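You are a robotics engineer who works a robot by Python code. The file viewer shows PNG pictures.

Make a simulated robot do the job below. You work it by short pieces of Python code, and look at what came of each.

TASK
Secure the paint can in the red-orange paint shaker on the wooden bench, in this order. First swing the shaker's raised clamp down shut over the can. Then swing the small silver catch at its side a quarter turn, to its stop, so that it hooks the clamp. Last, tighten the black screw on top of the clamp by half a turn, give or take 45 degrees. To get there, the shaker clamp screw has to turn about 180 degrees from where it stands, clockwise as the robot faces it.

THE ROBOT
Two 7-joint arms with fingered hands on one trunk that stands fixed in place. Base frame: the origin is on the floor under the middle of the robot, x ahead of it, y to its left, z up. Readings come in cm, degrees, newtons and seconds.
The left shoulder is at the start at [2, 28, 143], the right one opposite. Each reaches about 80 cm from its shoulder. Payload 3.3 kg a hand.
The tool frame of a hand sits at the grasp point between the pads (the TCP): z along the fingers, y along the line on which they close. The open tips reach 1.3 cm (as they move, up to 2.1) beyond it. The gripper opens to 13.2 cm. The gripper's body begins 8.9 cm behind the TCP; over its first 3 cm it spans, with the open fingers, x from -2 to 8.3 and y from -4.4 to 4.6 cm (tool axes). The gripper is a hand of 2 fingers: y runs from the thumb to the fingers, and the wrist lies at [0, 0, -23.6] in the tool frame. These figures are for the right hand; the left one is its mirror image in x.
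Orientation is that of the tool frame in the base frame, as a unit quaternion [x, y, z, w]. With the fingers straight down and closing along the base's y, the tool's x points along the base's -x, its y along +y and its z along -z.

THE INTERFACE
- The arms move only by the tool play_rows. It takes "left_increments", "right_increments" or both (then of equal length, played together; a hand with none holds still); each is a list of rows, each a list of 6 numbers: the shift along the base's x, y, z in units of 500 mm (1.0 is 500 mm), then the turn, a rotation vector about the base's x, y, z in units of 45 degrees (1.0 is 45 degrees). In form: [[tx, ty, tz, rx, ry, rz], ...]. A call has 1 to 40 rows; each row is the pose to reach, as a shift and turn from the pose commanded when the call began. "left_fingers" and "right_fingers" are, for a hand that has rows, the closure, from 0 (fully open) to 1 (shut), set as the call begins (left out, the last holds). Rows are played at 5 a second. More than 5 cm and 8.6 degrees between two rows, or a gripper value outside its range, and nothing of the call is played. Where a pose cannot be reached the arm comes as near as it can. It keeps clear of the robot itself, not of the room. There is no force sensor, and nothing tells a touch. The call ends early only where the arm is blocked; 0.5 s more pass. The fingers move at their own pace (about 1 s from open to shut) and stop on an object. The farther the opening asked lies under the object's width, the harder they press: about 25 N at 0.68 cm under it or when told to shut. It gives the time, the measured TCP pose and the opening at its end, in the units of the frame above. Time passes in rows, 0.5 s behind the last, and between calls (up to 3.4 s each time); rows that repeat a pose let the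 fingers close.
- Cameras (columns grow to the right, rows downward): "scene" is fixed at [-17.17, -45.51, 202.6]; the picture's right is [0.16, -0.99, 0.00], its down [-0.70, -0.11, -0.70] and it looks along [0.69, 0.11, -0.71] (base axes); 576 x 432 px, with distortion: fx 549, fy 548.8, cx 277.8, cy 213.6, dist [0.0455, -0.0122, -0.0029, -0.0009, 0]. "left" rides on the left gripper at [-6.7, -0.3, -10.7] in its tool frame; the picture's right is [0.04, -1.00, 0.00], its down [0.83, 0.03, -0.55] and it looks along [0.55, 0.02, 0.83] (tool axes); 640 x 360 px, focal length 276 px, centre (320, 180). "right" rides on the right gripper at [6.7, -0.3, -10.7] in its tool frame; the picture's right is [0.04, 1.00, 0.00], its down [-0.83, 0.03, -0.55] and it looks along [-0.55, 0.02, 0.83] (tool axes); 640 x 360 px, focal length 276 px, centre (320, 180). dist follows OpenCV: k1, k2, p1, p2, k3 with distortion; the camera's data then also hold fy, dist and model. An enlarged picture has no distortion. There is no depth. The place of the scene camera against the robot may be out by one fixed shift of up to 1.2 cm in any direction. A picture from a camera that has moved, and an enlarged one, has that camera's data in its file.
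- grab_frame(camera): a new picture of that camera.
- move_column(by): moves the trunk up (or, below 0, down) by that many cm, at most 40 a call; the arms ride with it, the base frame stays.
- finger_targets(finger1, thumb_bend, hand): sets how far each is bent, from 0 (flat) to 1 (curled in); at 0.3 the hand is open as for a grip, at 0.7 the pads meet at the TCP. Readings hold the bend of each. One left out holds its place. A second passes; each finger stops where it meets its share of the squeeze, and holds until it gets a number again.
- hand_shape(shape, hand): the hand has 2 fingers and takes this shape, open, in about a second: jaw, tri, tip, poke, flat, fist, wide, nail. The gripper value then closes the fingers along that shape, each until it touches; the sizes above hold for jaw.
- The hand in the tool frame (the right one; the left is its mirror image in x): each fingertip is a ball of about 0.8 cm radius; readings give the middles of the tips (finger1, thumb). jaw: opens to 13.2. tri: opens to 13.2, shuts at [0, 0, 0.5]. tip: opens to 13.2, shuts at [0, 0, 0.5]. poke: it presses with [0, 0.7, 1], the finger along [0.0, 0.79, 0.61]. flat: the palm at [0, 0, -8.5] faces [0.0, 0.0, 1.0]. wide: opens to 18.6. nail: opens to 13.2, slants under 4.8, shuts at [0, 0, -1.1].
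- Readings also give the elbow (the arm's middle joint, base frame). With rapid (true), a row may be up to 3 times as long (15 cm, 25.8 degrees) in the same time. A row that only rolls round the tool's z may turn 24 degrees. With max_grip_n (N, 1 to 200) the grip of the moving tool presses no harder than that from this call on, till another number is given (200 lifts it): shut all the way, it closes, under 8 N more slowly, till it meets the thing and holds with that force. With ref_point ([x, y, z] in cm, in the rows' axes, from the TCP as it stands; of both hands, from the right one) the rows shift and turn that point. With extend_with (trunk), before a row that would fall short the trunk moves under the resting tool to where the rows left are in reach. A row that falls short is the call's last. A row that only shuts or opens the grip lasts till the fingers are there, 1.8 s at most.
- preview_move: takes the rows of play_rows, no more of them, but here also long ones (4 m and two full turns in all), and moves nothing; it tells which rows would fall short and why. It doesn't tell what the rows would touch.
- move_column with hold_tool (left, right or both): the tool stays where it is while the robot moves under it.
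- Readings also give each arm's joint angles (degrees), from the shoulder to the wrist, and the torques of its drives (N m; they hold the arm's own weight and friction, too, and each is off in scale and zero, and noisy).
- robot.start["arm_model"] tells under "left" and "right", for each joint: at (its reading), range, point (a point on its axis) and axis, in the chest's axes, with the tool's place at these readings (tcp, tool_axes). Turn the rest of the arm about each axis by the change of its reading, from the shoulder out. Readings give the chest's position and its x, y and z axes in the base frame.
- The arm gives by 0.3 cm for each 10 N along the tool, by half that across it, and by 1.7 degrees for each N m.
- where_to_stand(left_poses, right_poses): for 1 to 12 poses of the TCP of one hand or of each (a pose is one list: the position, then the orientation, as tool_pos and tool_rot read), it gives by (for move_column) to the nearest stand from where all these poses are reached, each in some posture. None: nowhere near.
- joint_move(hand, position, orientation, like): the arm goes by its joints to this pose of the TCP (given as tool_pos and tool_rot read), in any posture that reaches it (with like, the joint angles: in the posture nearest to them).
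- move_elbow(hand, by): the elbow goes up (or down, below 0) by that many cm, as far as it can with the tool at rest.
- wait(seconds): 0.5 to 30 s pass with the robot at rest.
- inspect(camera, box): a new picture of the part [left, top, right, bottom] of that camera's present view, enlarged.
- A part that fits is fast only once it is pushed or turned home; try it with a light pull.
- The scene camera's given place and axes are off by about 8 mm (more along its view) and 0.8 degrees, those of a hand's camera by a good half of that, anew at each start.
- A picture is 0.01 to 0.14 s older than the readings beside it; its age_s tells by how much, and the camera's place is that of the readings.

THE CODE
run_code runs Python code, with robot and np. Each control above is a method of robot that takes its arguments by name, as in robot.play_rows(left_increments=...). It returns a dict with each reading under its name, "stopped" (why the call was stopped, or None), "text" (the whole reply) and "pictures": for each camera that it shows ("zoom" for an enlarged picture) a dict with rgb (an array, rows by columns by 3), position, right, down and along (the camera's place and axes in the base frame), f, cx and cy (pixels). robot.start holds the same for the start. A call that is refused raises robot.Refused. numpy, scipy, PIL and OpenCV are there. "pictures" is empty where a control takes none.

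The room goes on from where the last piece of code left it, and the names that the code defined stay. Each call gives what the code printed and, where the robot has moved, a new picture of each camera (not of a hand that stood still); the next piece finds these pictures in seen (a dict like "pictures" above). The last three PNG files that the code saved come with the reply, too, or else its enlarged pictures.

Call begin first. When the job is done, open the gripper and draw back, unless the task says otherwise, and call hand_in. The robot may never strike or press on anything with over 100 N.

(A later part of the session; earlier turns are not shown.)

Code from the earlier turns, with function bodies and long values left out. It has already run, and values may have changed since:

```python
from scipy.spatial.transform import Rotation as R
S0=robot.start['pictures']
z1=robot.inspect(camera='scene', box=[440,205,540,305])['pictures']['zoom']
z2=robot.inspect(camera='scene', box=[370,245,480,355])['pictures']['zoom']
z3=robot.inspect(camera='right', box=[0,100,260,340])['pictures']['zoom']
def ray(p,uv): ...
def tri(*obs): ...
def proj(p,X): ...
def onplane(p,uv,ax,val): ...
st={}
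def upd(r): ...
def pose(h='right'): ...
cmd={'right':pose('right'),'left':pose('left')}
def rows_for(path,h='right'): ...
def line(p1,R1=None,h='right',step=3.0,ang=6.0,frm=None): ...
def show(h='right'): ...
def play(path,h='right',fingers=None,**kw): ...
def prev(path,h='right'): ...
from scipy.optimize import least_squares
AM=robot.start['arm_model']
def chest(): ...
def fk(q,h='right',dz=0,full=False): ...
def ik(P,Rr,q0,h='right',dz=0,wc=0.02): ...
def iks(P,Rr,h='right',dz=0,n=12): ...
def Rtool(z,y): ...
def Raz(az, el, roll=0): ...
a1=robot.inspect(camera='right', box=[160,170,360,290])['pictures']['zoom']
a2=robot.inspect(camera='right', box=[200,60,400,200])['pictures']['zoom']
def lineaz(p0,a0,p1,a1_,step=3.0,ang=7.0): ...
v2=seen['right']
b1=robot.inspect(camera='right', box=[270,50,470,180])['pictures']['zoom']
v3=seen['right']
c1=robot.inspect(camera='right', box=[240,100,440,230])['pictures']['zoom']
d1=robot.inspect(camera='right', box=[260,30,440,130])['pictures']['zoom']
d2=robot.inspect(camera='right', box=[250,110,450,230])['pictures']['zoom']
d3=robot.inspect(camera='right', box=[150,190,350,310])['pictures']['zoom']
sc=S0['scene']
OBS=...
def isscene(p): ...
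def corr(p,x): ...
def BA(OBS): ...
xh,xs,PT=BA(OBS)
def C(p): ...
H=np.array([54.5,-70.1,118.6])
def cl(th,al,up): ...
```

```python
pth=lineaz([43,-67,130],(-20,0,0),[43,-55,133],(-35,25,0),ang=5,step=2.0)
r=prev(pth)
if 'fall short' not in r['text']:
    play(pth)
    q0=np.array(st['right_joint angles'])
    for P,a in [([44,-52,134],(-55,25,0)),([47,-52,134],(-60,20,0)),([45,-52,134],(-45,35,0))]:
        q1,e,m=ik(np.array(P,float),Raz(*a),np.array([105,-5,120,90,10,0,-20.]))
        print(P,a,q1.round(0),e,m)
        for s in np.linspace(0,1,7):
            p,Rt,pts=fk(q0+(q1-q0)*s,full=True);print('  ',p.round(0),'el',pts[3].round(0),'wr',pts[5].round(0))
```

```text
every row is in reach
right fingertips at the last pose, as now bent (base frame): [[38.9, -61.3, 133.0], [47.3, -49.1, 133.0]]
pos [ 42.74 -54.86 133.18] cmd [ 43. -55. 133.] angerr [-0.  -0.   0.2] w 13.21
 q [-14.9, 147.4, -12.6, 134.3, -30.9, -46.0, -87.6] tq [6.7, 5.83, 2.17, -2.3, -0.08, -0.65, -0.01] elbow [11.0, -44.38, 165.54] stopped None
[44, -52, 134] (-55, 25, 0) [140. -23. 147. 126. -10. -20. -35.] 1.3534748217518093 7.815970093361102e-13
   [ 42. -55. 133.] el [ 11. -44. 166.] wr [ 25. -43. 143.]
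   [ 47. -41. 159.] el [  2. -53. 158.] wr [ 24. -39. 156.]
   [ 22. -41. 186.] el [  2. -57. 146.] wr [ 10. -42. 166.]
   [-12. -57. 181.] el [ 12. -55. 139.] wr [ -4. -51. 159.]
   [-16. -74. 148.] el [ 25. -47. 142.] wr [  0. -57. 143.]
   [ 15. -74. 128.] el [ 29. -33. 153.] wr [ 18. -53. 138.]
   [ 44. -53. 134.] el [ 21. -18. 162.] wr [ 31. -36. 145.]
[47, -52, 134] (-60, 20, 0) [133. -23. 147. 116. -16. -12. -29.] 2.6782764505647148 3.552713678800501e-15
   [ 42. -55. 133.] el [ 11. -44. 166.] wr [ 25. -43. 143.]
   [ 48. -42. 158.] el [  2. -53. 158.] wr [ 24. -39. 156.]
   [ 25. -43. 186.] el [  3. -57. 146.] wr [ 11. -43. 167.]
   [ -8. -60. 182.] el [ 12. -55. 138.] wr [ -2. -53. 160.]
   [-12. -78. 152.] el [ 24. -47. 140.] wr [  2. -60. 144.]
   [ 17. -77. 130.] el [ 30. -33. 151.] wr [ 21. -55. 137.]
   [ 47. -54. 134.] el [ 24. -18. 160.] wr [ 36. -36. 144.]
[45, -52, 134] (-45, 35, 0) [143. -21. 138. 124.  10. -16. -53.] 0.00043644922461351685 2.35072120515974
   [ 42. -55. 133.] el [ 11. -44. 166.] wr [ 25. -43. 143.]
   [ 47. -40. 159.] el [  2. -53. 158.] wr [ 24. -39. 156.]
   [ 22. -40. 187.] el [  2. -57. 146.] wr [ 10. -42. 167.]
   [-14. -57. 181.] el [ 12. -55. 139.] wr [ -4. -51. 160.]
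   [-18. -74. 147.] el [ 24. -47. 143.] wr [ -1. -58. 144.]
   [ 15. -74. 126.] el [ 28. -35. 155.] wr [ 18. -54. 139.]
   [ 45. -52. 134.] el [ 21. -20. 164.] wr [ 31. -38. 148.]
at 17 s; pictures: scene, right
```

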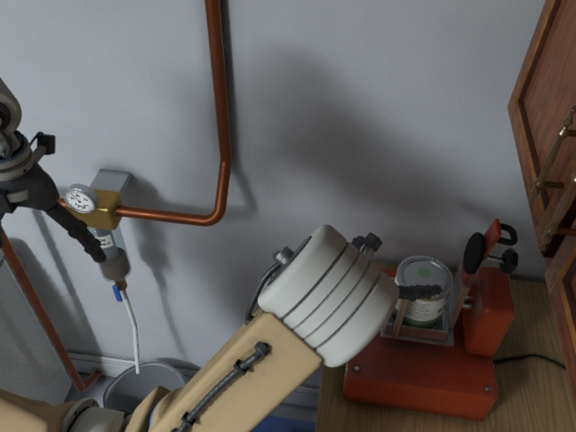

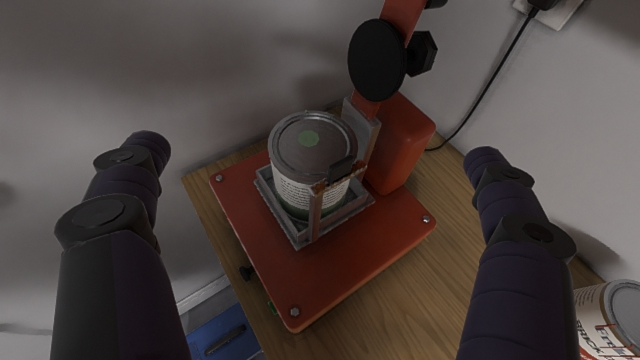

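```python
cmd['left']=pose('left')
pth=line([26,14,143],h='left')
r=prev(pth,'left')
if 'fall short' not in r['text']: play(pth,'left')
rg=np.array(AM['right']['range'])
qB,e,m=ik(np.array([53,-54,132.]),Raz(-68,22),np.array([105,-5,120,70,0,20,-10.]));print(qB.round(0),e,m)
q0=np.array(st['right_joint angles'])
def plan(q0,qB,init,N=9):
    def f(x):
        Q=np.vstack([q0,x.reshape(-1,7),qB]);res=[]
        res+=list((np.diff(Q,axis=0)/25).ravel())
        for q in Q[1:-1]:
            p,Rt,pts=fk(q,full=True)
            res+=[max(0,p[0]-52),max(0,35-p[0]),max(0,-54-p[1]),max(0,p[1]+22),max(0,128-p[2]),max(0,p[2]-145),max(0,-50-pts[5][1])]
            res+=list(np.maximum(0,10-np.minimum(q-rg[:,0],rg[:,1]-q))/3)
        return np.array(res)
    s=least_squares(f,init.ravel(),max_nfev=40)
    return np.vstack([q0,s.x.reshape(-1,7),qB]),s.cost
way=np.array([q0,[-10,90,10,120,-40,-50,-90],[10,35,30,110,-30,-40,-30],[60,-5,75,90,0,-10,0],qB])
init=np.array([[np.interp(t,np.arange(5),way[:,j]) for j in range(7)] for t in np.linspace(0,4,10)[1:-1]])
Q,c=plan(q0,qB,init);print(c)
for q in Q:
    p,Rt,pts=fk(q,full=True);print(q.round(0),p.round(0),'z',Rt[:,2].round(2),'el',pts[3].round(0),'wr',pts[5].round(0))
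```

```text
every row is in reach
left fingertips at the last pose, as now bent (base frame): [[25.8, 21.6, 142.6], [25.8, 6.7, 142.6]]
pos [ 25.89  14.31 143.12] cmd [ 26.  14. 143.] angerr [-0.1  0.   0. ] w 13.19
 q [170.3, 13.2, -123.2, 109.4, -49.2, 69.5, -80.9] tq [4.66, 1.25, 1.59, -1.95, -0.15, 0.06, 0.01] elbow [8.57, 32.31, 171.4] stopped None
[118. -23. 143.  90. -23.  12. -22.] 0.0003051698465604158 1.0175789100230759e-09
15.8002942407859
[-15. 147. -13. 134. -31. -46. -88.] [ 42. -55. 134.] z [ 0.74 -0.52 -0.42] el [ 11. -44. 166.] wr [ 25. -43. 144.]
[ -8. 122.  -2. 129. -33. -43. -79.] [ 46. -51. 133.] z [ 0.84 -0.34 -0.43] el [  7. -53. 158.] wr [ 27. -43. 143.]
[ -1.  97.   8. 125. -35. -39. -69.] [ 50. -49. 137.] z [ 0.93 -0.19 -0.32] el [  5. -57. 147.] wr [ 28. -45. 144.]
[  6.  73.  19. 120. -38. -34. -60.] [ 51. -49. 141.] z [ 0.99 -0.08 -0.14] el [  5. -56. 136.] wr [ 28. -47. 145.]
[ 14.  48.  31. 116. -43. -27. -50.] [ 52. -50. 144.] z [ 1.   -0.01  0.08] el [  9. -51. 126.] wr [ 28. -50. 143.]
[ 23.  22.  43. 111. -48. -18. -42.] [ 52. -50. 145.] z [0.95 0.01 0.32] el [ 14. -41. 120.] wr [ 30. -50. 137.]
[ 37.   2.  62.  98. -53.  -7. -35.] [ 52. -54. 145.] z [ 0.8  -0.16  0.57] el [ 20. -31. 121.] wr [ 33. -50. 131.]
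[ 55. -14.  82.  84. -57.   8. -29.] [ 52. -54. 145.] z [ 0.53 -0.44  0.72] el [ 26. -24. 127.] wr [ 39. -44. 128.]
[118. -16. 138.  81.  -4.  27. -25.] [ 52. -55. 128.] z [ 0.2  -0.74 -0.64] el [ 28. -22. 154.] wr [ 47. -37. 143.]
[118. -23. 143.  90. -23.  12. -22.] [ 53. -54. 132.] z [ 0.35 -0.86 -0.37] el [ 27. -18. 154.] wr [ 45. -34. 141.]
at 20 s; pictures: scene, left
```

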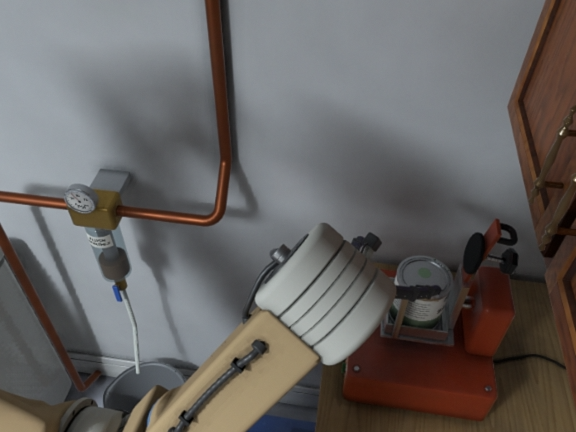

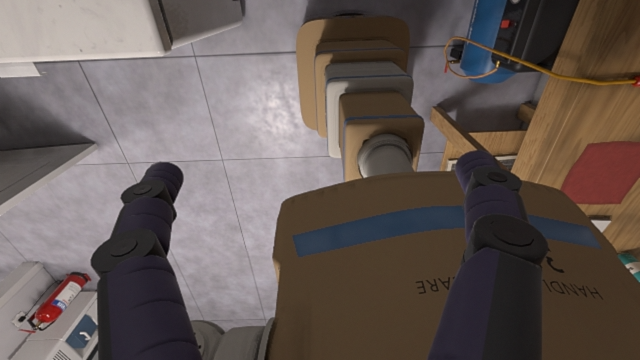

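```python
W=[q0,Q[2],Q[4],Q[5],np.array([42,0,62,100,-40,-10,-30.]),np.array([70,-12,88,88,-25,0,-25.]),np.array([98,-12,115,76,-12,5,-15.])]
for a,b in zip(W[:-1],W[1:]):
    for s in (0.5,1):
        q=a+(b-a)*s;p,Rt,pts=fk(q,full=True);print(q.round(0),p.round(0),'z',Rt[:,2].round(2),'x',Rt[:,0].round(2),'el',pts[3].round(0),'wr',pts[5].round(0))
```

```text
[ -8. 122.  -2. 129. -33. -42. -79.] [ 46. -51. 133.] z [ 0.84 -0.34 -0.43] x [ 0.06 -0.72  0.69] el [  7. -53. 158.] wr [ 27. -43. 143.]
[ -1.  97.   8. 125. -35. -39. -69.] [ 50. -49. 137.] z [ 0.93 -0.19 -0.32] x [-0.14 -0.98  0.17] el [  5. -57. 147.] wr [ 28. -45. 144.]
[  6.  73.  19. 120. -39. -33. -60.] [ 51. -49. 141.] z [ 0.99 -0.07 -0.14] x [-0.13 -0.88 -0.46] el [  6. -56. 136.] wr [ 28. -47. 145.]
[ 14.  48.  31. 116. -43. -27. -50.] [ 52. -50. 144.] z [ 1.   -0.01  0.08] x [ 0.07 -0.43 -0.9 ] el [  9. -51. 126.] wr [ 28. -50. 143.]
[ 19.  35.  37. 113. -45. -22. -46.] [ 52. -50. 145.] z [0.98 0.01 0.2 ] x [ 0.2  -0.13 -0.97] el [ 12. -46. 122.] wr [ 29. -50. 140.]
[ 23.  22.  43. 111. -48. -18. -42.] [ 52. -50. 145.] z [0.95 0.01 0.32] x [ 0.31  0.19 -0.93] el [ 14. -41. 120.] wr [ 30. -50. 137.]
[ 33.  11.  53. 105. -44. -14. -36.] [ 51. -56. 149.] z [ 0.84 -0.18  0.52] x [ 0.52  0.53 -0.66] el [ 19. -36. 120.] wr [ 31. -51. 136.]
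[ 42.   0.  62. 100. -40. -10. -30.] [ 50. -60. 148.] z [ 0.71 -0.39  0.59] x [ 0.61  0.75 -0.25] el [ 22. -31. 122.] wr [ 33. -51. 134.]
[ 56.  -6.  75.  94. -32.  -5. -28.] [ 47. -67. 147.] z [ 0.49 -0.67  0.55] x [0.67 0.7  0.24] el [ 27. -28. 127.] wr [ 35. -52. 134.]
[ 70. -12.  88.  88. -25.   0. -25.] [ 48. -70. 142.] z [ 0.36 -0.86  0.35] x [0.57 0.5  0.65] el [ 29. -25. 133.] wr [ 39. -49. 134.]
[ 84. -12. 102.  82. -18.   2. -20.] [ 49. -71. 137.] z [ 0.3  -0.95  0.09] x [0.36 0.2  0.91] el [ 31. -25. 139.] wr [ 42. -49. 135.]
[ 98. -12. 115.  76. -12.   5. -15.] [ 55. -67. 135.] z [ 0.38 -0.91 -0.17] x [ 0.11 -0.14  0.98] el [ 31. -24. 146.] wr [ 46. -46. 139.]
at 20 s; pictures: none, as the robot has not moved
```

```python
def plan2(q0,init):
    def f(x):
        Q=np.vstack([q0,x.reshape(-1,7)]);res=[]
        res+=list((np.diff(Q,axis=0)/20).ravel())
        for a,b in zip(Q[:-1],Q[1:]):
          for q in ((a+b)/2,b):
            p,Rt,pts=fk(q,full=True)
            res+=[max(0,p[0]-55),max(0,35-p[0]),max(0,-54-p[1]),max(0,p[1]+22),max(0,130-p[2]),max(0,p[2]-150),max(0,-50-pts[5][1])]
          res+=list(np.maximum(0,10-np.minimum(q-rg[:,0],rg[:,1]-q))/2)
        res+=list((Q[-1]-np.array([110,-10,120,85,10,10,-15]))/np.array([5,5,5,10,10,10,10]))
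        return np.array(res)
    s=least_squares(f,init.ravel(),max_nfev=40)
    return np.vstack([q0,s.x.reshape(-1,7)]),s.cost
init=np.array([Q[2],Q[3],Q[4],Q[5],Q[6],Q[7],(Q[7]+Q[8])/2,Q[8]])
Q2,c=plan2(q0,init);print(c)
for a,b in zip(Q2[:-1],Q2[1:]):
    for s in (0.5,1):
        q=a+(b-a)*s;p,Rt,pts=fk(q,full=True);print(q.round(0),p.round(0),'z',Rt[:,2].round(2),'x',Rt[:,0].round(2),'el',pts[3].round(0),'wr',pts[5].round(0))
```

```text
38.133073903848974
[-10. 129.  -5. 131. -33. -43. -82.] [ 45. -52. 133.] z [ 0.81 -0.39 -0.45] x [ 0.15 -0.6   0.79] el [  8. -51. 161.] wr [ 26. -43. 144.]
[ -4. 112.   2. 127. -35. -39. -75.] [ 48. -50. 134.] z [ 0.87 -0.26 -0.41] x [-0.03 -0.87  0.5 ] el [  6. -55. 154.] wr [ 27. -44. 144.]
[  1.  95.   9. 124. -38. -35. -69.] [ 50. -49. 137.] z [ 0.93 -0.15 -0.33] x [-0.11 -0.99  0.12] el [  5. -57. 146.] wr [ 28. -45. 145.]
[  6.  79.  16. 121. -40. -32. -63.] [ 51. -48. 140.] z [ 0.97 -0.05 -0.22] x [-0.12 -0.95 -0.29] el [  5. -57. 138.] wr [ 28. -47. 145.]
[ 11.  63.  22. 118. -43. -27. -58.] [ 52. -48. 142.] z [ 1.    0.03 -0.09] x [-0.04 -0.78 -0.63] el [  7. -54. 132.] wr [ 29. -48. 144.]
[ 17.  48.  28. 115. -46. -23. -53.] [ 53. -47. 143.] z [0.99 0.09 0.05] x [ 0.09 -0.49 -0.87] el [ 10. -50. 126.] wr [ 29. -49. 142.]
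[ 23.  34.  34. 109. -50. -18. -49.] [ 53. -47. 145.] z [0.97 0.14 0.2 ] x [ 0.22 -0.16 -0.96] el [ 13. -46. 123.] wr [ 31. -50. 140.]
[ 29.  21.  41. 104. -54. -13. -44.] [ 54. -46. 146.] z [0.92 0.16 0.36] x [ 0.33  0.21 -0.92] el [ 17. -40. 121.] wr [ 33. -49. 138.]
[ 37.  11.  51.  95. -59.  -5. -41.] [ 54. -47. 148.] z [0.83 0.12 0.54] x [ 0.4   0.55 -0.74] el [ 20. -36. 122.] wr [ 35. -50. 135.]
[ 44.   1.  61.  87. -63.   2. -37.] [ 55. -47. 149.] z [0.71 0.04 0.71] x [ 0.38  0.82 -0.43] el [ 23. -31. 123.] wr [ 38. -48. 132.]
[ 53.  -6.  72.  72. -69.  12. -34.] [ 55. -46. 149.] z [ 0.52 -0.12  0.84] x [ 0.22  0.97 -0.  ] el [ 26. -27. 126.] wr [ 43. -44. 130.]
[ 62. -14.  84.  58. -74.  23. -30.] [ 55. -44. 150.] z [ 0.34 -0.36  0.87] x [-0.08  0.91  0.4 ] el [ 28. -24. 130.] wr [ 47. -36. 129.]
[ 74. -15. 107.  50. -64.  36. -27.] [ 53. -55. 142.] z [ 0.14 -0.86  0.49] x [-0.06  0.49  0.87] el [ 29. -23. 134.] wr [ 50. -35. 130.]
[ 85. -17. 129.  41. -55.  50. -24.] [ 54. -53. 130.] z [ 0.04 -0.99 -0.12] x [-0.14 -0.13  0.98] el [ 30. -22. 139.] wr [ 53. -30. 133.]
[ 98. -16. 129.  54. -26.  44. -20.] [ 56. -56. 131.] z [ 0.12 -0.94 -0.33] x [ 0.06 -0.33  0.94] el [ 31. -22. 145.] wr [ 53. -34. 139.]
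[111. -16. 129.  67.   3.  38. -17.] [ 55. -55. 130.] z [ 0.17 -0.77 -0.61] x [ 0.2  -0.58  0.79] el [ 29. -22. 152.] wr [ 51. -36. 144.]
at 20 s; pictures: none, as the robot has not moved
```

```python
def jm(q):
    p,Rt=fk(q)
    r=upd(robot.joint_move(hand='right',position=list(map(float,p)),orientation=list(map(float,R.from_matrix(Rt).as_quat())),like=list(map(float,q))))
    cmd['right']=pose();d=np.abs(np.array(st['right_joint angles'])-q).max()
    print(st['time_s'],np.round(st['right_joint angles']),'dq',d.round(1),st['right_tool_pos'],st['stopped'])
    return d
for q in Q2[1:]:
    if jm(q)>15 or st['stopped']:break
```

```text
21.5 [ -4. 112.   2. 128. -36. -40. -74.] dq 1.7 [47.95, -50.12, 134.43] None
22.9 [ -2.  84.  19. 122. -35. -31. -60.] dq 7.7 [51.5, -47.9, 139.75] None
24.2 [-25.  84.  28. 117.  -1. -19. -35.] dq 45.3 [52.88, -46.61, 143.36] None
at 24 s; pictures: scene, right
```

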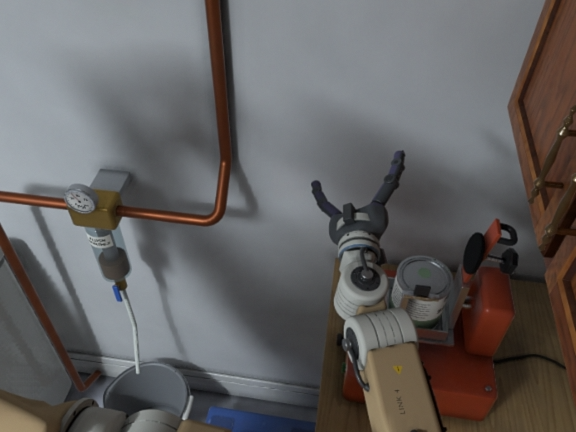

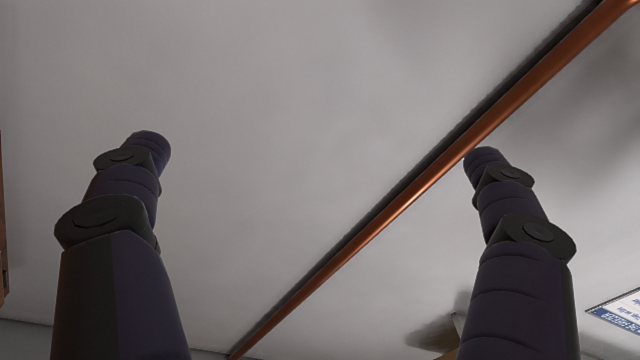

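```python
show();print(fk(st['right_joint angles'],full=True))
jm(Q2[4]);show()
```

```text
pos [ 52.88 -46.61 143.36] cmd [ 52.88 -46.61 143.36] angerr [0. 0. 0.] w 13.21
 q [-24.7, 83.7, 27.7, 117.0, -0.8, -18.8, -34.8] tq [6.4, 9.15, 5.9, 0.66, 1.62, 0.03, -0.08] elbow [3.6, -57.21, 140.34] stopped None
(array([ 52.69515923, -46.51515252, 143.59544912]), array([[ 0.08906366, -0.0556683 ,  0.99448392],
       [-0.49071799,  0.86640519,  0.09244737],
       [-0.86677372, -0.49623569,  0.0498461 ]]), [array([  2.080312, -21.350247, 143.075644]), array([  2.07962349, -27.96026601, 143.07322566]), array([  1.67404827, -36.64559199, 142.20456597]), array([  3.57107739, -57.04892935, 140.3092783 ]), array([ 22.74994384, -51.58849599, 141.89201136]), array([ 29.19513096, -48.6993394 , 142.42393185]), array([ 34.66541525, -48.19412561, 142.69206907])])
Traceback (most recent call last):
  File "code23", line 3, in <module>
    jm(Q2[4]);show()
    ~~^^^^^^^
  File "code22", line 4, in jm
    r=upd(robot.joint_move(hand='right',position=list(map(float,p)),orientation=list(map(float,R.from_matrix(Rt).as_quat())),like=list(map(float,q))))
          ~~~~~~~~~~~~~~~~^^^^^^^^^^^^^^^^^^^^^^^^^^^^^^^^^^^^^^^^^^^^^^^^^^^^^^^^^^^^^^^^^^^^^^^^^^^^^^^^^^^^^^^^^^^^^^^^^^^^^^^^^^^^^^^^^^^^^^^^^^^
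Refused: it found no way there; nothing moved
at 24 s; pictures: scene
```

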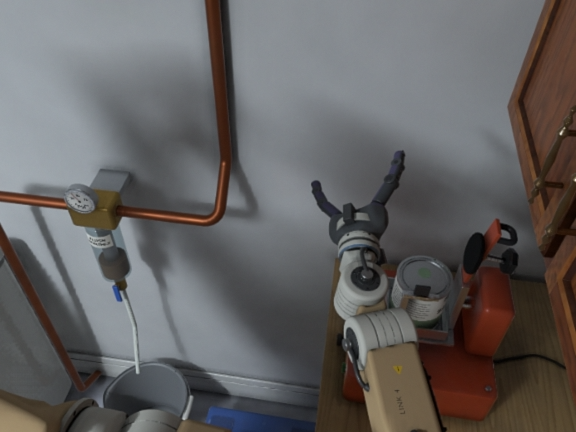

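```python
r=upd(robot.move_elbow(hand='right',by=-20));print(r['text'][-700:]);show()
```

```text
4]
left_joint torques: [5.09, 1.23, 2.05, -1.68, -0.13, 0.12, 0.1]
left_elbow: [8.61, 32.27, 170.85]
right_tool_pos: [52.9, -46.6, 143.32]
right_tool_rot: [-0.21, 0.657, -0.155, 0.708]
right_width: 13.21
right_shape: jaw
right_bend: [0.3, 0.3]
right_fingertips: [[0.01, 7.39, 0.53], [0.04, -7.42, 0.47]]
right_joint angles: [26.3, 35.7, 36.1, 114.0, -62.8, -27.9, -58.4]
right_joint torques: [8.55, 7.63, 1.45, 2.81, 1.26, 0.3, 0.02]
right_elbow: [14.11, -46.45, 123.74]
right hand out of reach, approached as far as the arm can: row 1
trunk travel left (down, up): [-71.1, 5.0]
chest position: [0.57, -0.14, 143.0]
chest axes: [[1.0, -0.0001, -0.0033], [0.0001, 1.0, 0.0011], [0.0033, -0.0011, 1.0]]
pos [ 52.9  -46.6  143.32] cmd [ 52.88 -46.61 143.36] angerr [-0.3 -0.1  0. ] w 13.21
 q [26.3, 35.7, 36.1, 114.0, -62.8, -27.9, -58.4] tq [8.55, 7.63, 1.45, 2.81, 1.26, 0.3, 0.02] elbow [14.11, -46.45, 123.74] stopped None
at 26 s; pictures: scene
```

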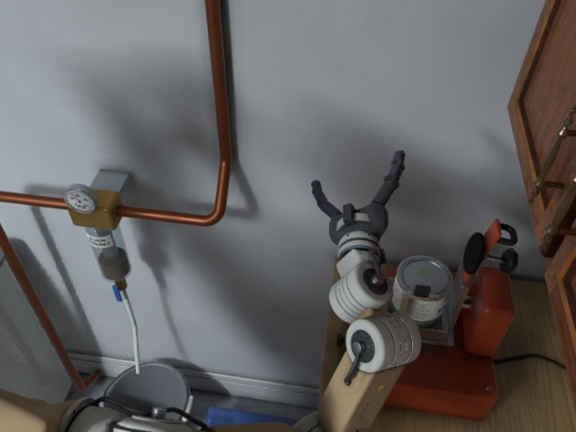

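```python
q0=np.array(st['right_joint angles'])
for q in Q2[4:]:
    try:
        d=jm(q)
    except robot.Refused as e:
        print('refused',q.round(0),e);break
    if d>25 or st['stopped']:break
show()
```

```text
27.8 [ 13.  72. -15. 108.  20.  -6. -12.] dq 73.6 [54.52, -45.51, 146.12] None
pos [ 54.52 -45.51 146.12] cmd [ 54.52 -45.51 146.12] angerr [0. 0. 0.] w 13.21
 q [13.4, 72.5, -15.1, 107.9, 19.7, -5.5, -11.6] tq [7.31, 9.89, 6.26, 1.75, 1.44, 0.25, -0.04] elbow [6.86, -55.47, 134.4] stopped None
at 28 s; pictures: scene, right
```

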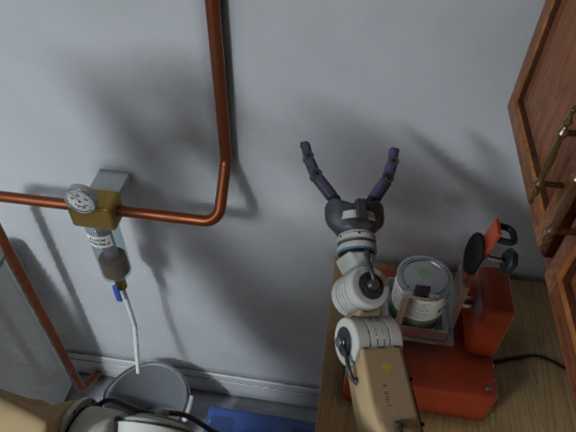

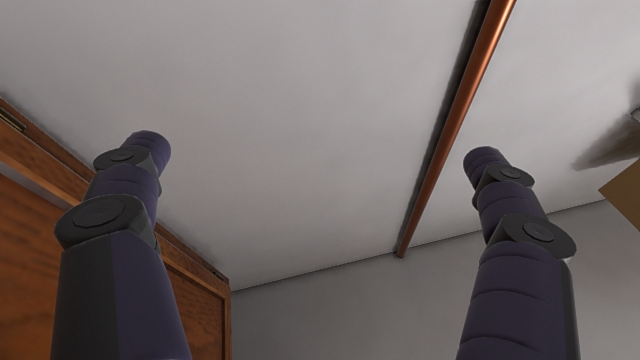

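```python
def azel(Rr):
    M=Rr.as_matrix();z=M[:,2];az=np.degrees(np.arctan2(z[1],z[0]));el=-np.degrees(np.arcsin(z[2]))
    ro=np.degrees((Raz(az,el).inv()*Rr).as_rotvec()[2]);return np.array([az,el,ro])
a0=azel(cmd['right'][1]);print(a0)
arc=[(cl(th,12.6,1.6),Raz(az,el)) for th,az,el in [(99,-78,12),(85,-82,16),(70,-85,20),(50,-87,25),(35,-88,30),(15,-88,35),(0,-88,40)]]
for ro in (0,360 if a0[2]>0 else -360):
    pth=lineaz(cmd['right'][0],a0,[52,-58,134],(-65,15,ro),ang=15,step=4)+arc
    print(ro,len(pth));prev(pth)
```

```text
[  10.05671077  -21.08807774 -171.36042707]
0 20
right hand would fall short: row 18 (row 18: the arm is stretched; short by 2.6 cm and 283.0 degrees; another posture of the arm reaches the last pose; with extend_with the robot looks for a place from which the rows are in reach)
right fingertips at the last pose, as now bent (base frame): [[47.1, -58.2, 119.9], [61.9, -57.6, 120.0]]
-360 21
right hand would fall short: row 13, 14, 15, 16, 17, 18, 19 (row 13: joint 5, 7 at its end (1 is at the shoulder); short by 1.0 cm and 245.0 degrees; another posture of the arm reaches the last pose; with extend_with the robot looks for a place from which the rows are in reach)
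right fingertips at the last pose, as now bent (base frame): [[47.1, -58.2, 119.9], [61.9, -57.6, 120.0]]
at 28 s; pictures: scene
```

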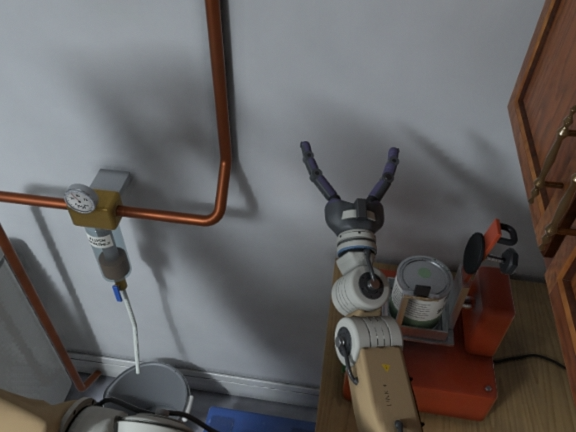

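```python
pth=lineaz(cmd['right'][0],a0,[51,-59,133],(-70,12,0),ang=5.5,step=3)
print(len(pth));r=prev(pth)
if 'fall short' not in r['text']: play(pth)
```

```text
35
every row is in reach
right fingertips at the last pose, as now bent (base frame): [[44.2, -62.0, 133.0], [58.1, -56.9, 133.0]]
pos [ 51.12 -58.95 133.06] cmd [ 51. -59. 133.] angerr [-0.1  0.  -0.1] w 13.21
 q [50.9, -6.5, 15.4, 86.7, 70.7, -15.3, 40.7] tq [13.61, 1.29, -2.65, 3.91, -1.21, 0.47, 0.0] elbow [26.05, -25.4, 126.84] stopped None
at 36 s; pictures: scene, right
```

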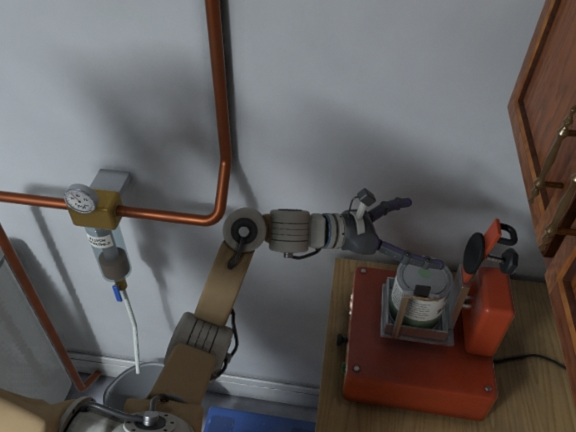

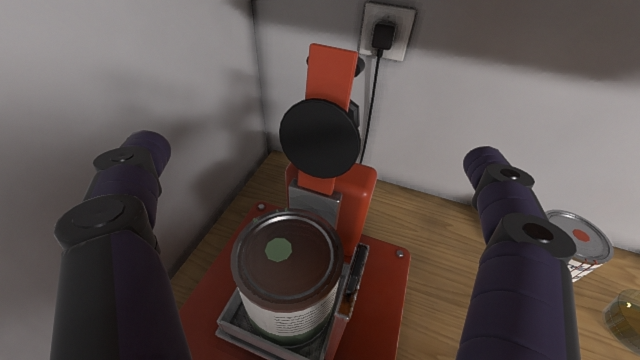

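```python
v5=seen['right']
e1=robot.inspect(camera='right', box=[240,30,420,130])['pictures']['zoom']
r=play([cmd['right']]*5,fingers=0.48)
print(st['right_fingertips'])
e2=robot.inspect(camera='scene', box=[340,170,540,320])['pictures']['zoom']
```

```text
pos [ 51.11 -58.95 133.05] cmd [ 51. -59. 133.] angerr [-0.1  0.  -0.1] w 6.87
 q [50.8, -6.5, 15.4, 86.7, 70.7, -15.3, 40.7] tq [13.7, 0.82, -2.67, 3.84, -1.21, 0.53, 0.03] elbow [26.05, -25.4, 126.84] stopped None
[[-0.06, 4.12, 0.51], [0.04, -4.25, 0.48]]
at 38 s; pictures: scene, right, 057_zoom.png, 059_zoom.png
```

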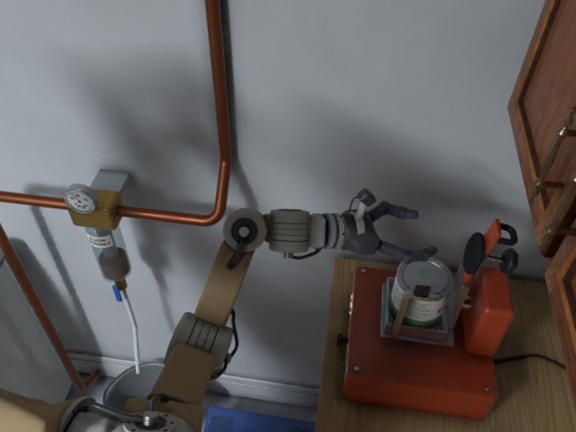

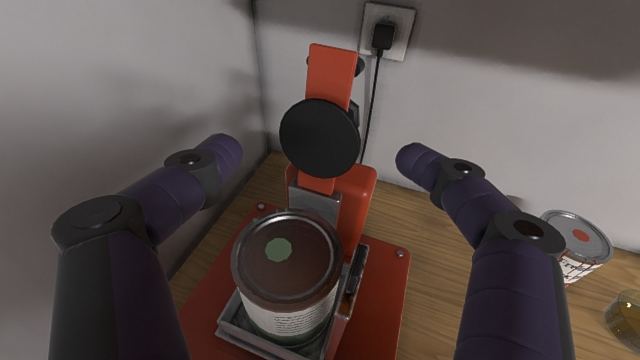

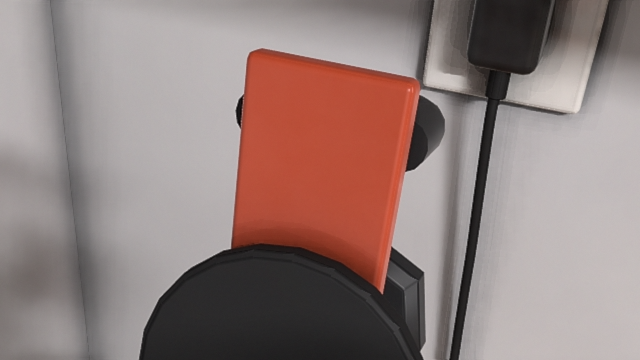

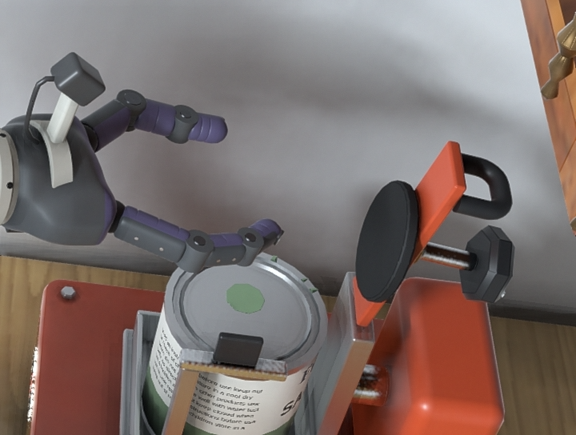

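```python
v6=seen['right']
def tips():
    p,Rr=pose();return [p+Rr.apply(t) for t in st['right_fingertips']]
for t in tips(): print(t.round(2),'hand raw',proj(v6,t).round(1),'corr',proj(C(v6),t).round(1),'scene',proj(e2,t).round(1),proj(C(e2),t).round(1))
OBS['endN'].append((e1,(413,86)));OBS['endF'].append((e1,(250,54)))
OBS['spot'].append((v5,(278,249.5)));OBS['boltNB'].append((v5,(400,253)))
OBS['pad'].append((v5,(319,139)))
xh,xs,PT=BA(OBS)
for t in tips(): print(t.round(2),'corr',proj(C(v6),t).round(1),'scene',proj(C(e2),t).round(1))
print('near leg base',tri((C(z1),(330,156)),(C(d1),(310,156))))
print('near leg corner',tri((C(z1),(390,160)),(C(d1),(396,168)),(C(a1),(186,278)),(C(e1),(418,120))))
print('far leg corner',tri((C(z1),(380,103)),(C(d1),(362,135))))
print(onplane(C(e1),(237,110),1,-72.8),onplane(C(e1),(428,142),1,-72.8),onplane(C(e1),(445,122),1,-75))
```

```text
[ 47.4  -60.81 132.89] hand raw [404.8 171.3] corr [407.6 163.6] scene [257.2 218. ] [265.9 229.5]
[ 55.27 -57.96 132.99] hand raw [229.  163.7] corr [223.6 154.2] scene [206.6 116.7] [214.8 127.1]
hand [ 0.01  0.39  0.69 -0.01  0.43 -0.52] scene [-0.28 -0.35  0.05  0.11 -0.12 -0.43] rms 0.6
spot [ 55.96 -62.92 116.49]
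boltFF [ 67.87 -51.93 100.35]
boltNB [ 41.98 -77.98 100.47]
boltNF [ 41.96 -51.97 100.56]
endN [ 52.9  -72.2  132.88]
endF [ 56.67 -72.15 132.91]
drip1 [ 59.63 -64.92 116.87]
drip3 [ 57.32 -67.61 116.74]
tabF [ 48.13 -60.25 122.07]
tabB [ 48.24 -62.85 121.88]
plateN [ 51.96 -69.63 118.44]
hingeN [ 52.8  -69.75 119.02]
screwK [ 54.97 -75.71 124.24]
pad [ 54.73 -69.96 125.29]
barFreeN [ 47.65 -64.9  119.24]
barPivN [ 47.84 -58.24 119.01]
[ 47.4  -60.81 132.89] corr [407.1 163.1] scene [265.4 230.4]
[ 55.27 -57.96 132.99] corr [221.6 153.1] scene [215.1 128.3]
near leg base (array([ 52.75, -72.73, 131.44]), [0.05, 0.05])
near leg corner (array([ 53.42, -75.2 , 130.92]), [0.12, 0.05, 0.19, 0.11])
far leg corner (array([ 56.23, -75.44, 131.14]), [0.26, 0.26])
[ 57.27 -72.8  131.3 ] [ 52.5  -72.8  131.48] [ 52.58 -75.   131.1 ]
at 38 s; pictures: none, as the robot has not moved
```

```python
H=np.array([54.85,-70.2,118.5])
G=np.array([54.85,-73.9,131.2])
th0=99.5;t=np.radians(th0);d=G-H
al=d[1]*np.cos(t)+d[2]*np.sin(t);up=-d[1]*np.sin(t)+d[2]*np.cos(t);print(al,up)
def gp(th,az,el):
    Rr=Raz(az,el);return (cl(th,al,up)-0.5*Rr.as_matrix()[:,2],Rr)
for azs,els in [([-82,-85,-85,-85],[8,12,20,30]),([-80,-82,-82,-82],[8,15,25,35]),([-84,-88,-88,-88],[5,10,15,25])]:
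    ths=np.linspace(th0,0,18)
    arc=[gp(th,np.interp(-th,[-th0,-70,-35,0],azs),np.interp(-th,[-th0,-70,-35,0],els)) for th in ths]
    pth=line(arc[0][0],arc[0][1])+arc
    print(azs,len(pth));prev(pth)
```

```text
13.136503281207336 1.553152131257154
[-82, -85, -85, -85] 23
every row is in reach
right fingertips at the last pose, as now bent (base frame): [[50.7, -57.4, 120.1], [59.1, -56.7, 120.1]]
[-80, -82, -82, -82] 23
every row is in reach
right fingertips at the last pose, as now bent (base frame): [[50.7, -57.7, 120.1], [59.1, -56.5, 120.2]]
[-84, -88, -88, -88] 24
every row is in reach
right fingertips at the last pose, as now bent (base frame): [[50.7, -57.2, 120.1], [59.1, -56.9, 120.1]]
at 38 s; pictures: scene
```

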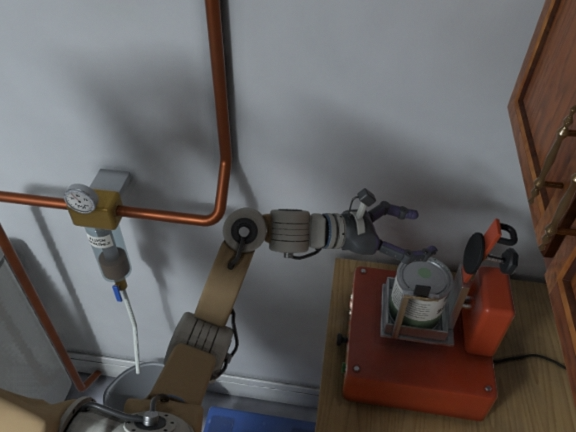

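```python
Pg,Rg=gp(th0,-84,8)
pre=Pg-5*Rg.as_matrix()[:,2]
pth=line(pre,Rg,step=1.5,ang=3)
r=prev(pth)
if 'fall short' not in r['text']: play(pth)
f1=robot.inspect(camera='scene', box=[420,185,540,275])['pictures']['zoom']
```

```text
every row is in reach
right fingertips at the last pose, as now bent (base frame): [[50.2, -69.4, 132.0], [58.6, -68.5, 132.0]]
pos [ 54.55 -68.67 132.05] cmd [ 54.28 -68.48 131.97] angerr [-0.  -0.2  0. ] w 6.87
 q [80.1, 8.4, 42.6, 18.5, 61.0, 26.5, 68.1] tq [15.84, 1.12, -2.81, 4.07, -0.67, 0.68, -0.01] elbow [30.48, -34.18, 139.75] stopped None
at 40 s; pictures: scene, right, 067_zoom.png
```

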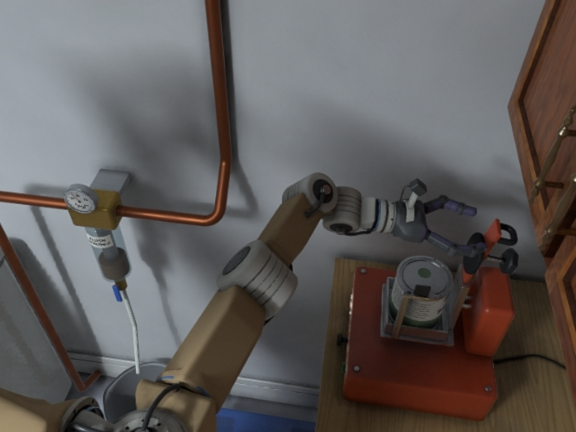

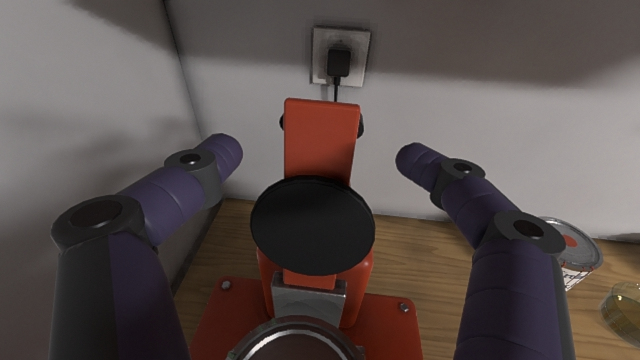

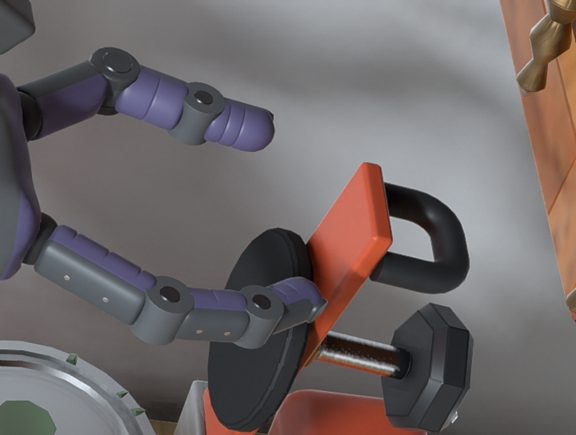

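```python
v7=seen['right']
print(proj(C(v7),G+[2.35,0,0]),proj(C(v7),G-[2.35,0,0]),proj(C(v7),PT['endN']),proj(C(v7),PT['endF']))
Pg,Rg=gp(th0,-82,8)
pth=line(Pg+[-0.15,0.1,0],Rg,step=0.8,ang=2)
r=prev(pth)
if 'fall short' not in r['text']: play(pth)
f2=robot.inspect(camera='scene', box=[440,190,540,265])['pictures']['zoom']
print(tips())
```

```text
[281.87072576 112.65327858] [360.44616805 120.50247571] [357.36820542 106.81906666] [283.25374851  99.39985538]
every row is in reach
right fingertips at the last pose, as now bent (base frame): [[50.5, -74.4, 131.3], [59.0, -73.2, 131.3]]
pos [ 54.76 -73.45 131.22] cmd [ 54.63 -73.31 131.27] angerr [ 0.3  0.1 -0.2] w 6.87
 q [81.8, 14.9, 60.4, 16.0, 43.5, 36.3, 51.4] tq [15.48, 0.53, -2.87, 2.77, -0.83, 0.55, 0.06] elbow [29.75, -37.75, 140.53] stopped None
[array([ 50.74473177, -74.49841705, 131.09138134]), array([ 59.03593386, -73.35168289, 131.18502298])]
at 42 s; pictures: scene, right, 071_zoom.png
```

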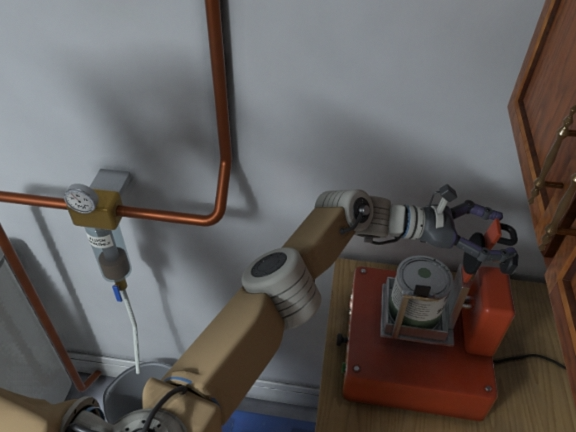

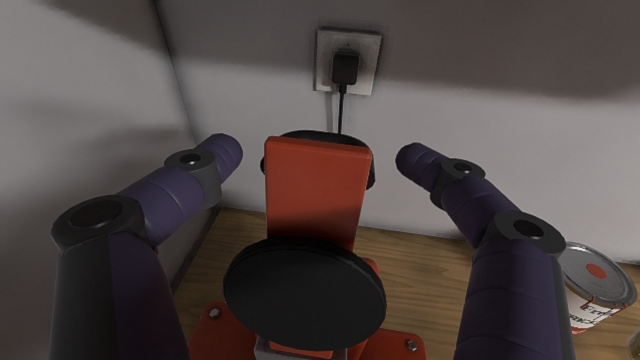

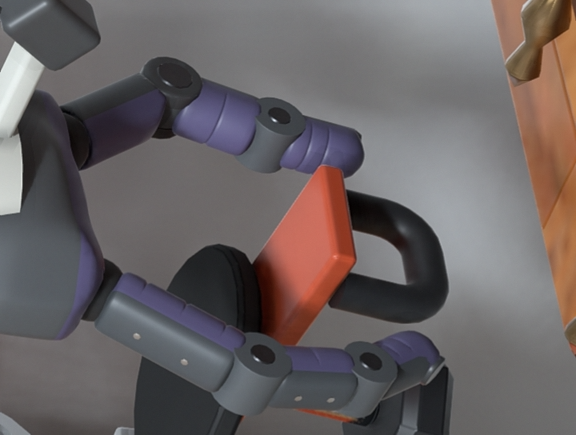

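```python
r=play([cmd['right']]*8,fingers=0.85,max_grip_n=12)
print(st['right_fingertips'],tips())
f3=robot.inspect(camera='scene', box=[440,190,540,265])['pictures']['zoom']
```

```text
pos [ 54.72 -73.5  131.2 ] cmd [ 54.63 -73.31 131.27] angerr [ 0.2  0.2 -0.3] w 4.11
 q [81.8, 14.9, 60.4, 16.0, 43.5, 36.3, 51.4] tq [15.91, -0.4, -2.39, 2.15, -1.01, 0.38, 0.06] elbow [29.75, -37.75, 140.53] stopped None
[[0.03, 2.88, 0.42], [-0.03, -2.87, 0.48]] [array([ 51.9215586 , -74.3000022 , 131.17945225]), array([ 57.62678484, -73.58417846, 131.09176006])]
at 45 s; pictures: scene, right, 074_zoom.png
```

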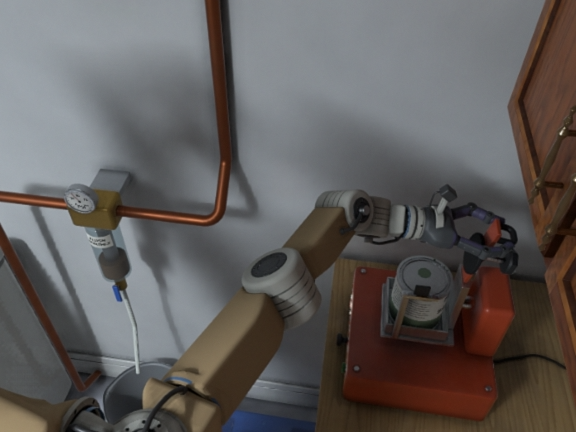

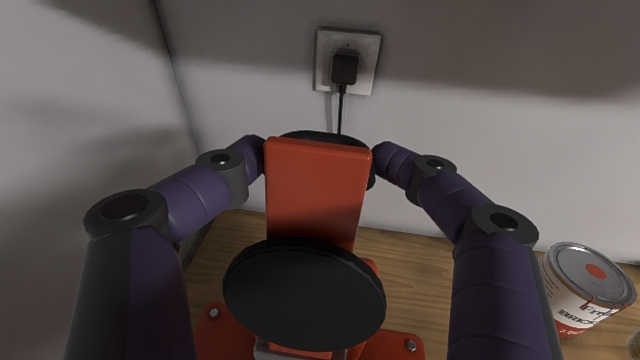

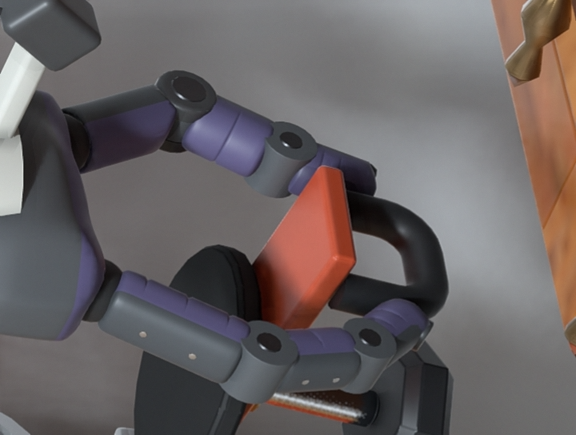

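```python
off=np.array([-0.15,0.1,0])
AZ=lambda th:np.interp(-th,[-th0,-75,-35,0],[-82,-86,-86,-86])
EL=lambda th:np.interp(-th,[-th0,-70,-35,0],[8,11,18,28])
def arcp(a,b,stp=2.5):
    out=[]
    for th in np.linspace(a,b,int(np.ceil(abs(a-b)/stp))+1)[1:]:
        p,Rr=gp(th,AZ(th),EL(th));out.append((p+off,Rr))
    return out
pth=arcp(th0,80,2)
r=prev(pth)
if 'fall short' not in r['text']: play(pth)
print(st['right_fingertips'],tips())
f4=robot.inspect(camera='scene', box=[420,190,530,272])['pictures']['zoom']
```

```text
every row is in reach
right fingertips at the last pose, as now bent (base frame): [[51.8, -69.6, 131.8], [57.6, -69.1, 131.8]]
pos [ 54.78 -69.09 131.85] cmd [ 54.66 -68.86 131.79] angerr [-0.2  0.2  0.2] w 4.04
 q [83.4, 8.8, 60.0, 19.0, 51.8, 38.6, 54.4] tq [15.45, -0.65, -1.89, 2.23, -0.72, 0.3, 0.08] elbow [30.45, -34.82, 140.93] stopped None
[[0.03, 2.88, 0.42], [-0.03, -2.87, 0.48]] [array([ 51.94759379, -69.75944047, 131.81799204]), array([ 57.67952635, -69.30487449, 131.72844383])]
at 47 s; pictures: scene, right, 078_zoom.png
```

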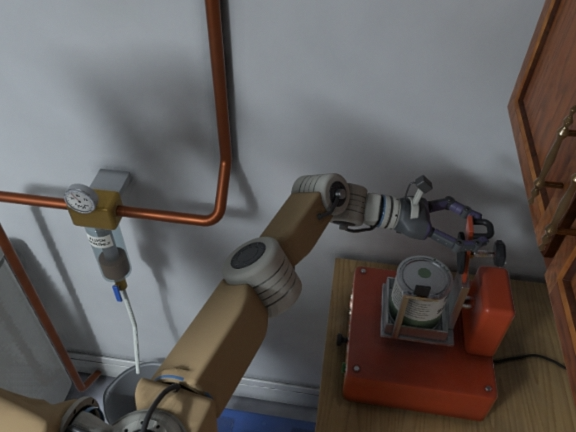

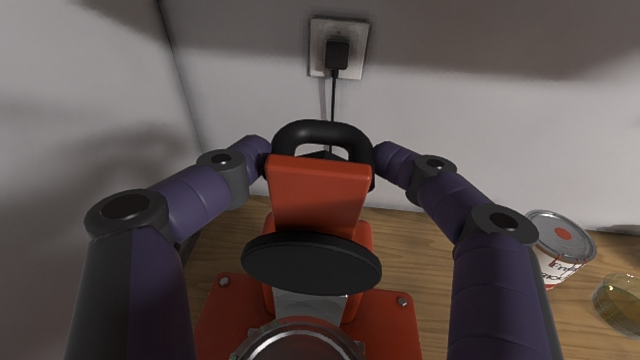

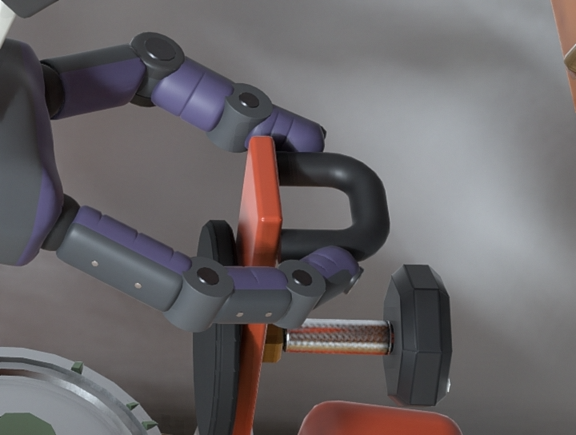

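```python
w4=seen['right']
print('endN80',tri((C(f4),(262,217)),(C(w4),(369,177))))
pth=arcp(80,50,2)
r=prev(pth)
if 'fall short' not in r['text']: play(pth)
print(st['right_fingertips'],tips())
f5=robot.inspect(camera='scene', box=[390,200,510,290])['pictures']['zoom']
```

```text
endN80 (array([ 52.87, -67.42, 132.85]), [0.02, 0.02])
every row is in reach
right fingertips at the last pose, as now bent (base frame): [[51.8, -63.1, 129.6], [57.6, -62.7, 129.7]]
pos [ 54.93 -62.48 129.79] cmd [ 54.67 -62.36 129.69] angerr [-0.3  0.  -0.1] w 4.04
 q [83.4, 0.9, 57.9, 21.5, 63.7, 36.8, 62.4] tq [15.48, 0.23, -2.52, 2.78, -0.36, 0.27, 0.04] elbow [30.99, -31.05, 141.12] stopped None
[[0.03, 2.88, 0.42], [-0.03, -2.87, 0.48]] [array([ 52.08513878, -63.09069843, 129.71575672]), array([ 57.82440312, -62.73840532, 129.63554198])]
at 50 s; pictures: scene, right, 082_zoom.png
```

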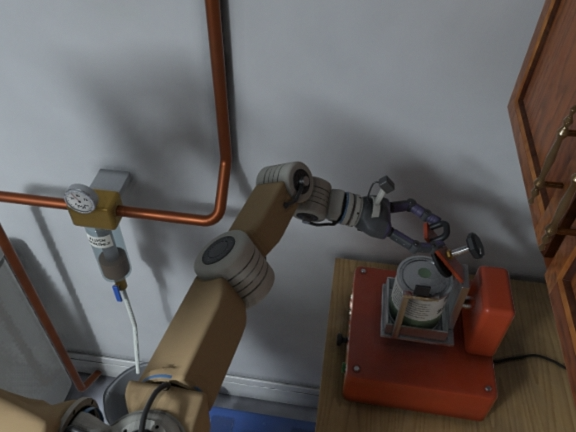

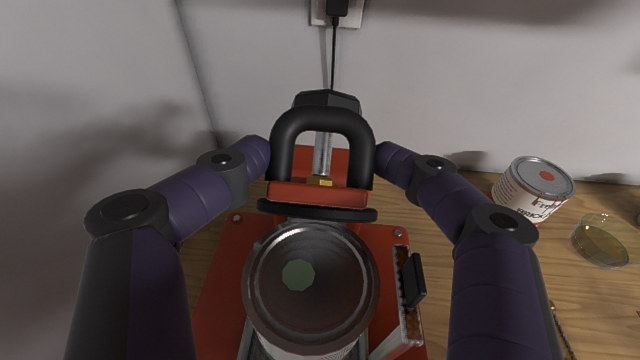

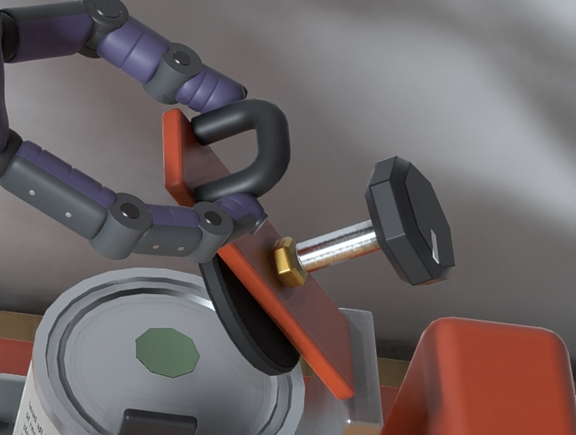

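```python
w5=seen['right']
e50=tri((C(f5),(171,191)),(C(w5),(365,206)));print('endN50',e50)
print('hinge end',onplane(C(f5),(346,396),0,52.9))
pts=np.array([[-72.2,132.88],[-67.42,132.85],e50[0][1:]])
print('radii from H',np.linalg.norm(pts-H[1:],axis=1),np.degrees(np.arctan2(pts[:,1]-H[2],pts[:,0]-H[1])))
pth=arcp(50,20,2)
r=prev(pth)
if 'fall short' not in r['text']: play(pth)
print(st['right_fingertips'],tips())
f6=robot.inspect(camera='scene', box=[375,220,495,310])['pictures']['zoom']
```

```text
endN50 (array([ 52.81, -60.55, 129.42]), [0.0, 0.0])
hinge end [ 52.9  -69.4  118.84]
radii from H [14.51841589 14.61680198 14.57288235] [97.91802076 79.03600591 48.53297973]
every row is in reach
right fingertips at the last pose, as now bent (base frame): [[51.8, -58.5, 124.5], [57.6, -58.1, 124.5]]
pos [ 55.01 -57.9  124.68] cmd [ 54.67 -57.83 124.64] angerr [ 0.2 -0.2  0.1] w 3.98
 q [82.1, -3.6, 63.4, 23.5, 66.6, 35.8, 65.0] tq [17.0, 0.26, -3.57, 2.44, -0.54, 0.85, 0.02] elbow [30.86, -28.69, 139.86] stopped None
[[0.03, 2.88, 0.42], [0.03, -2.79, 0.45]] [array([ 52.16649277, -58.50515634, 124.53874695]), array([ 57.82388909, -58.12616496, 124.54443603])]
at 54 s; pictures: scene, right, 086_zoom.png
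```

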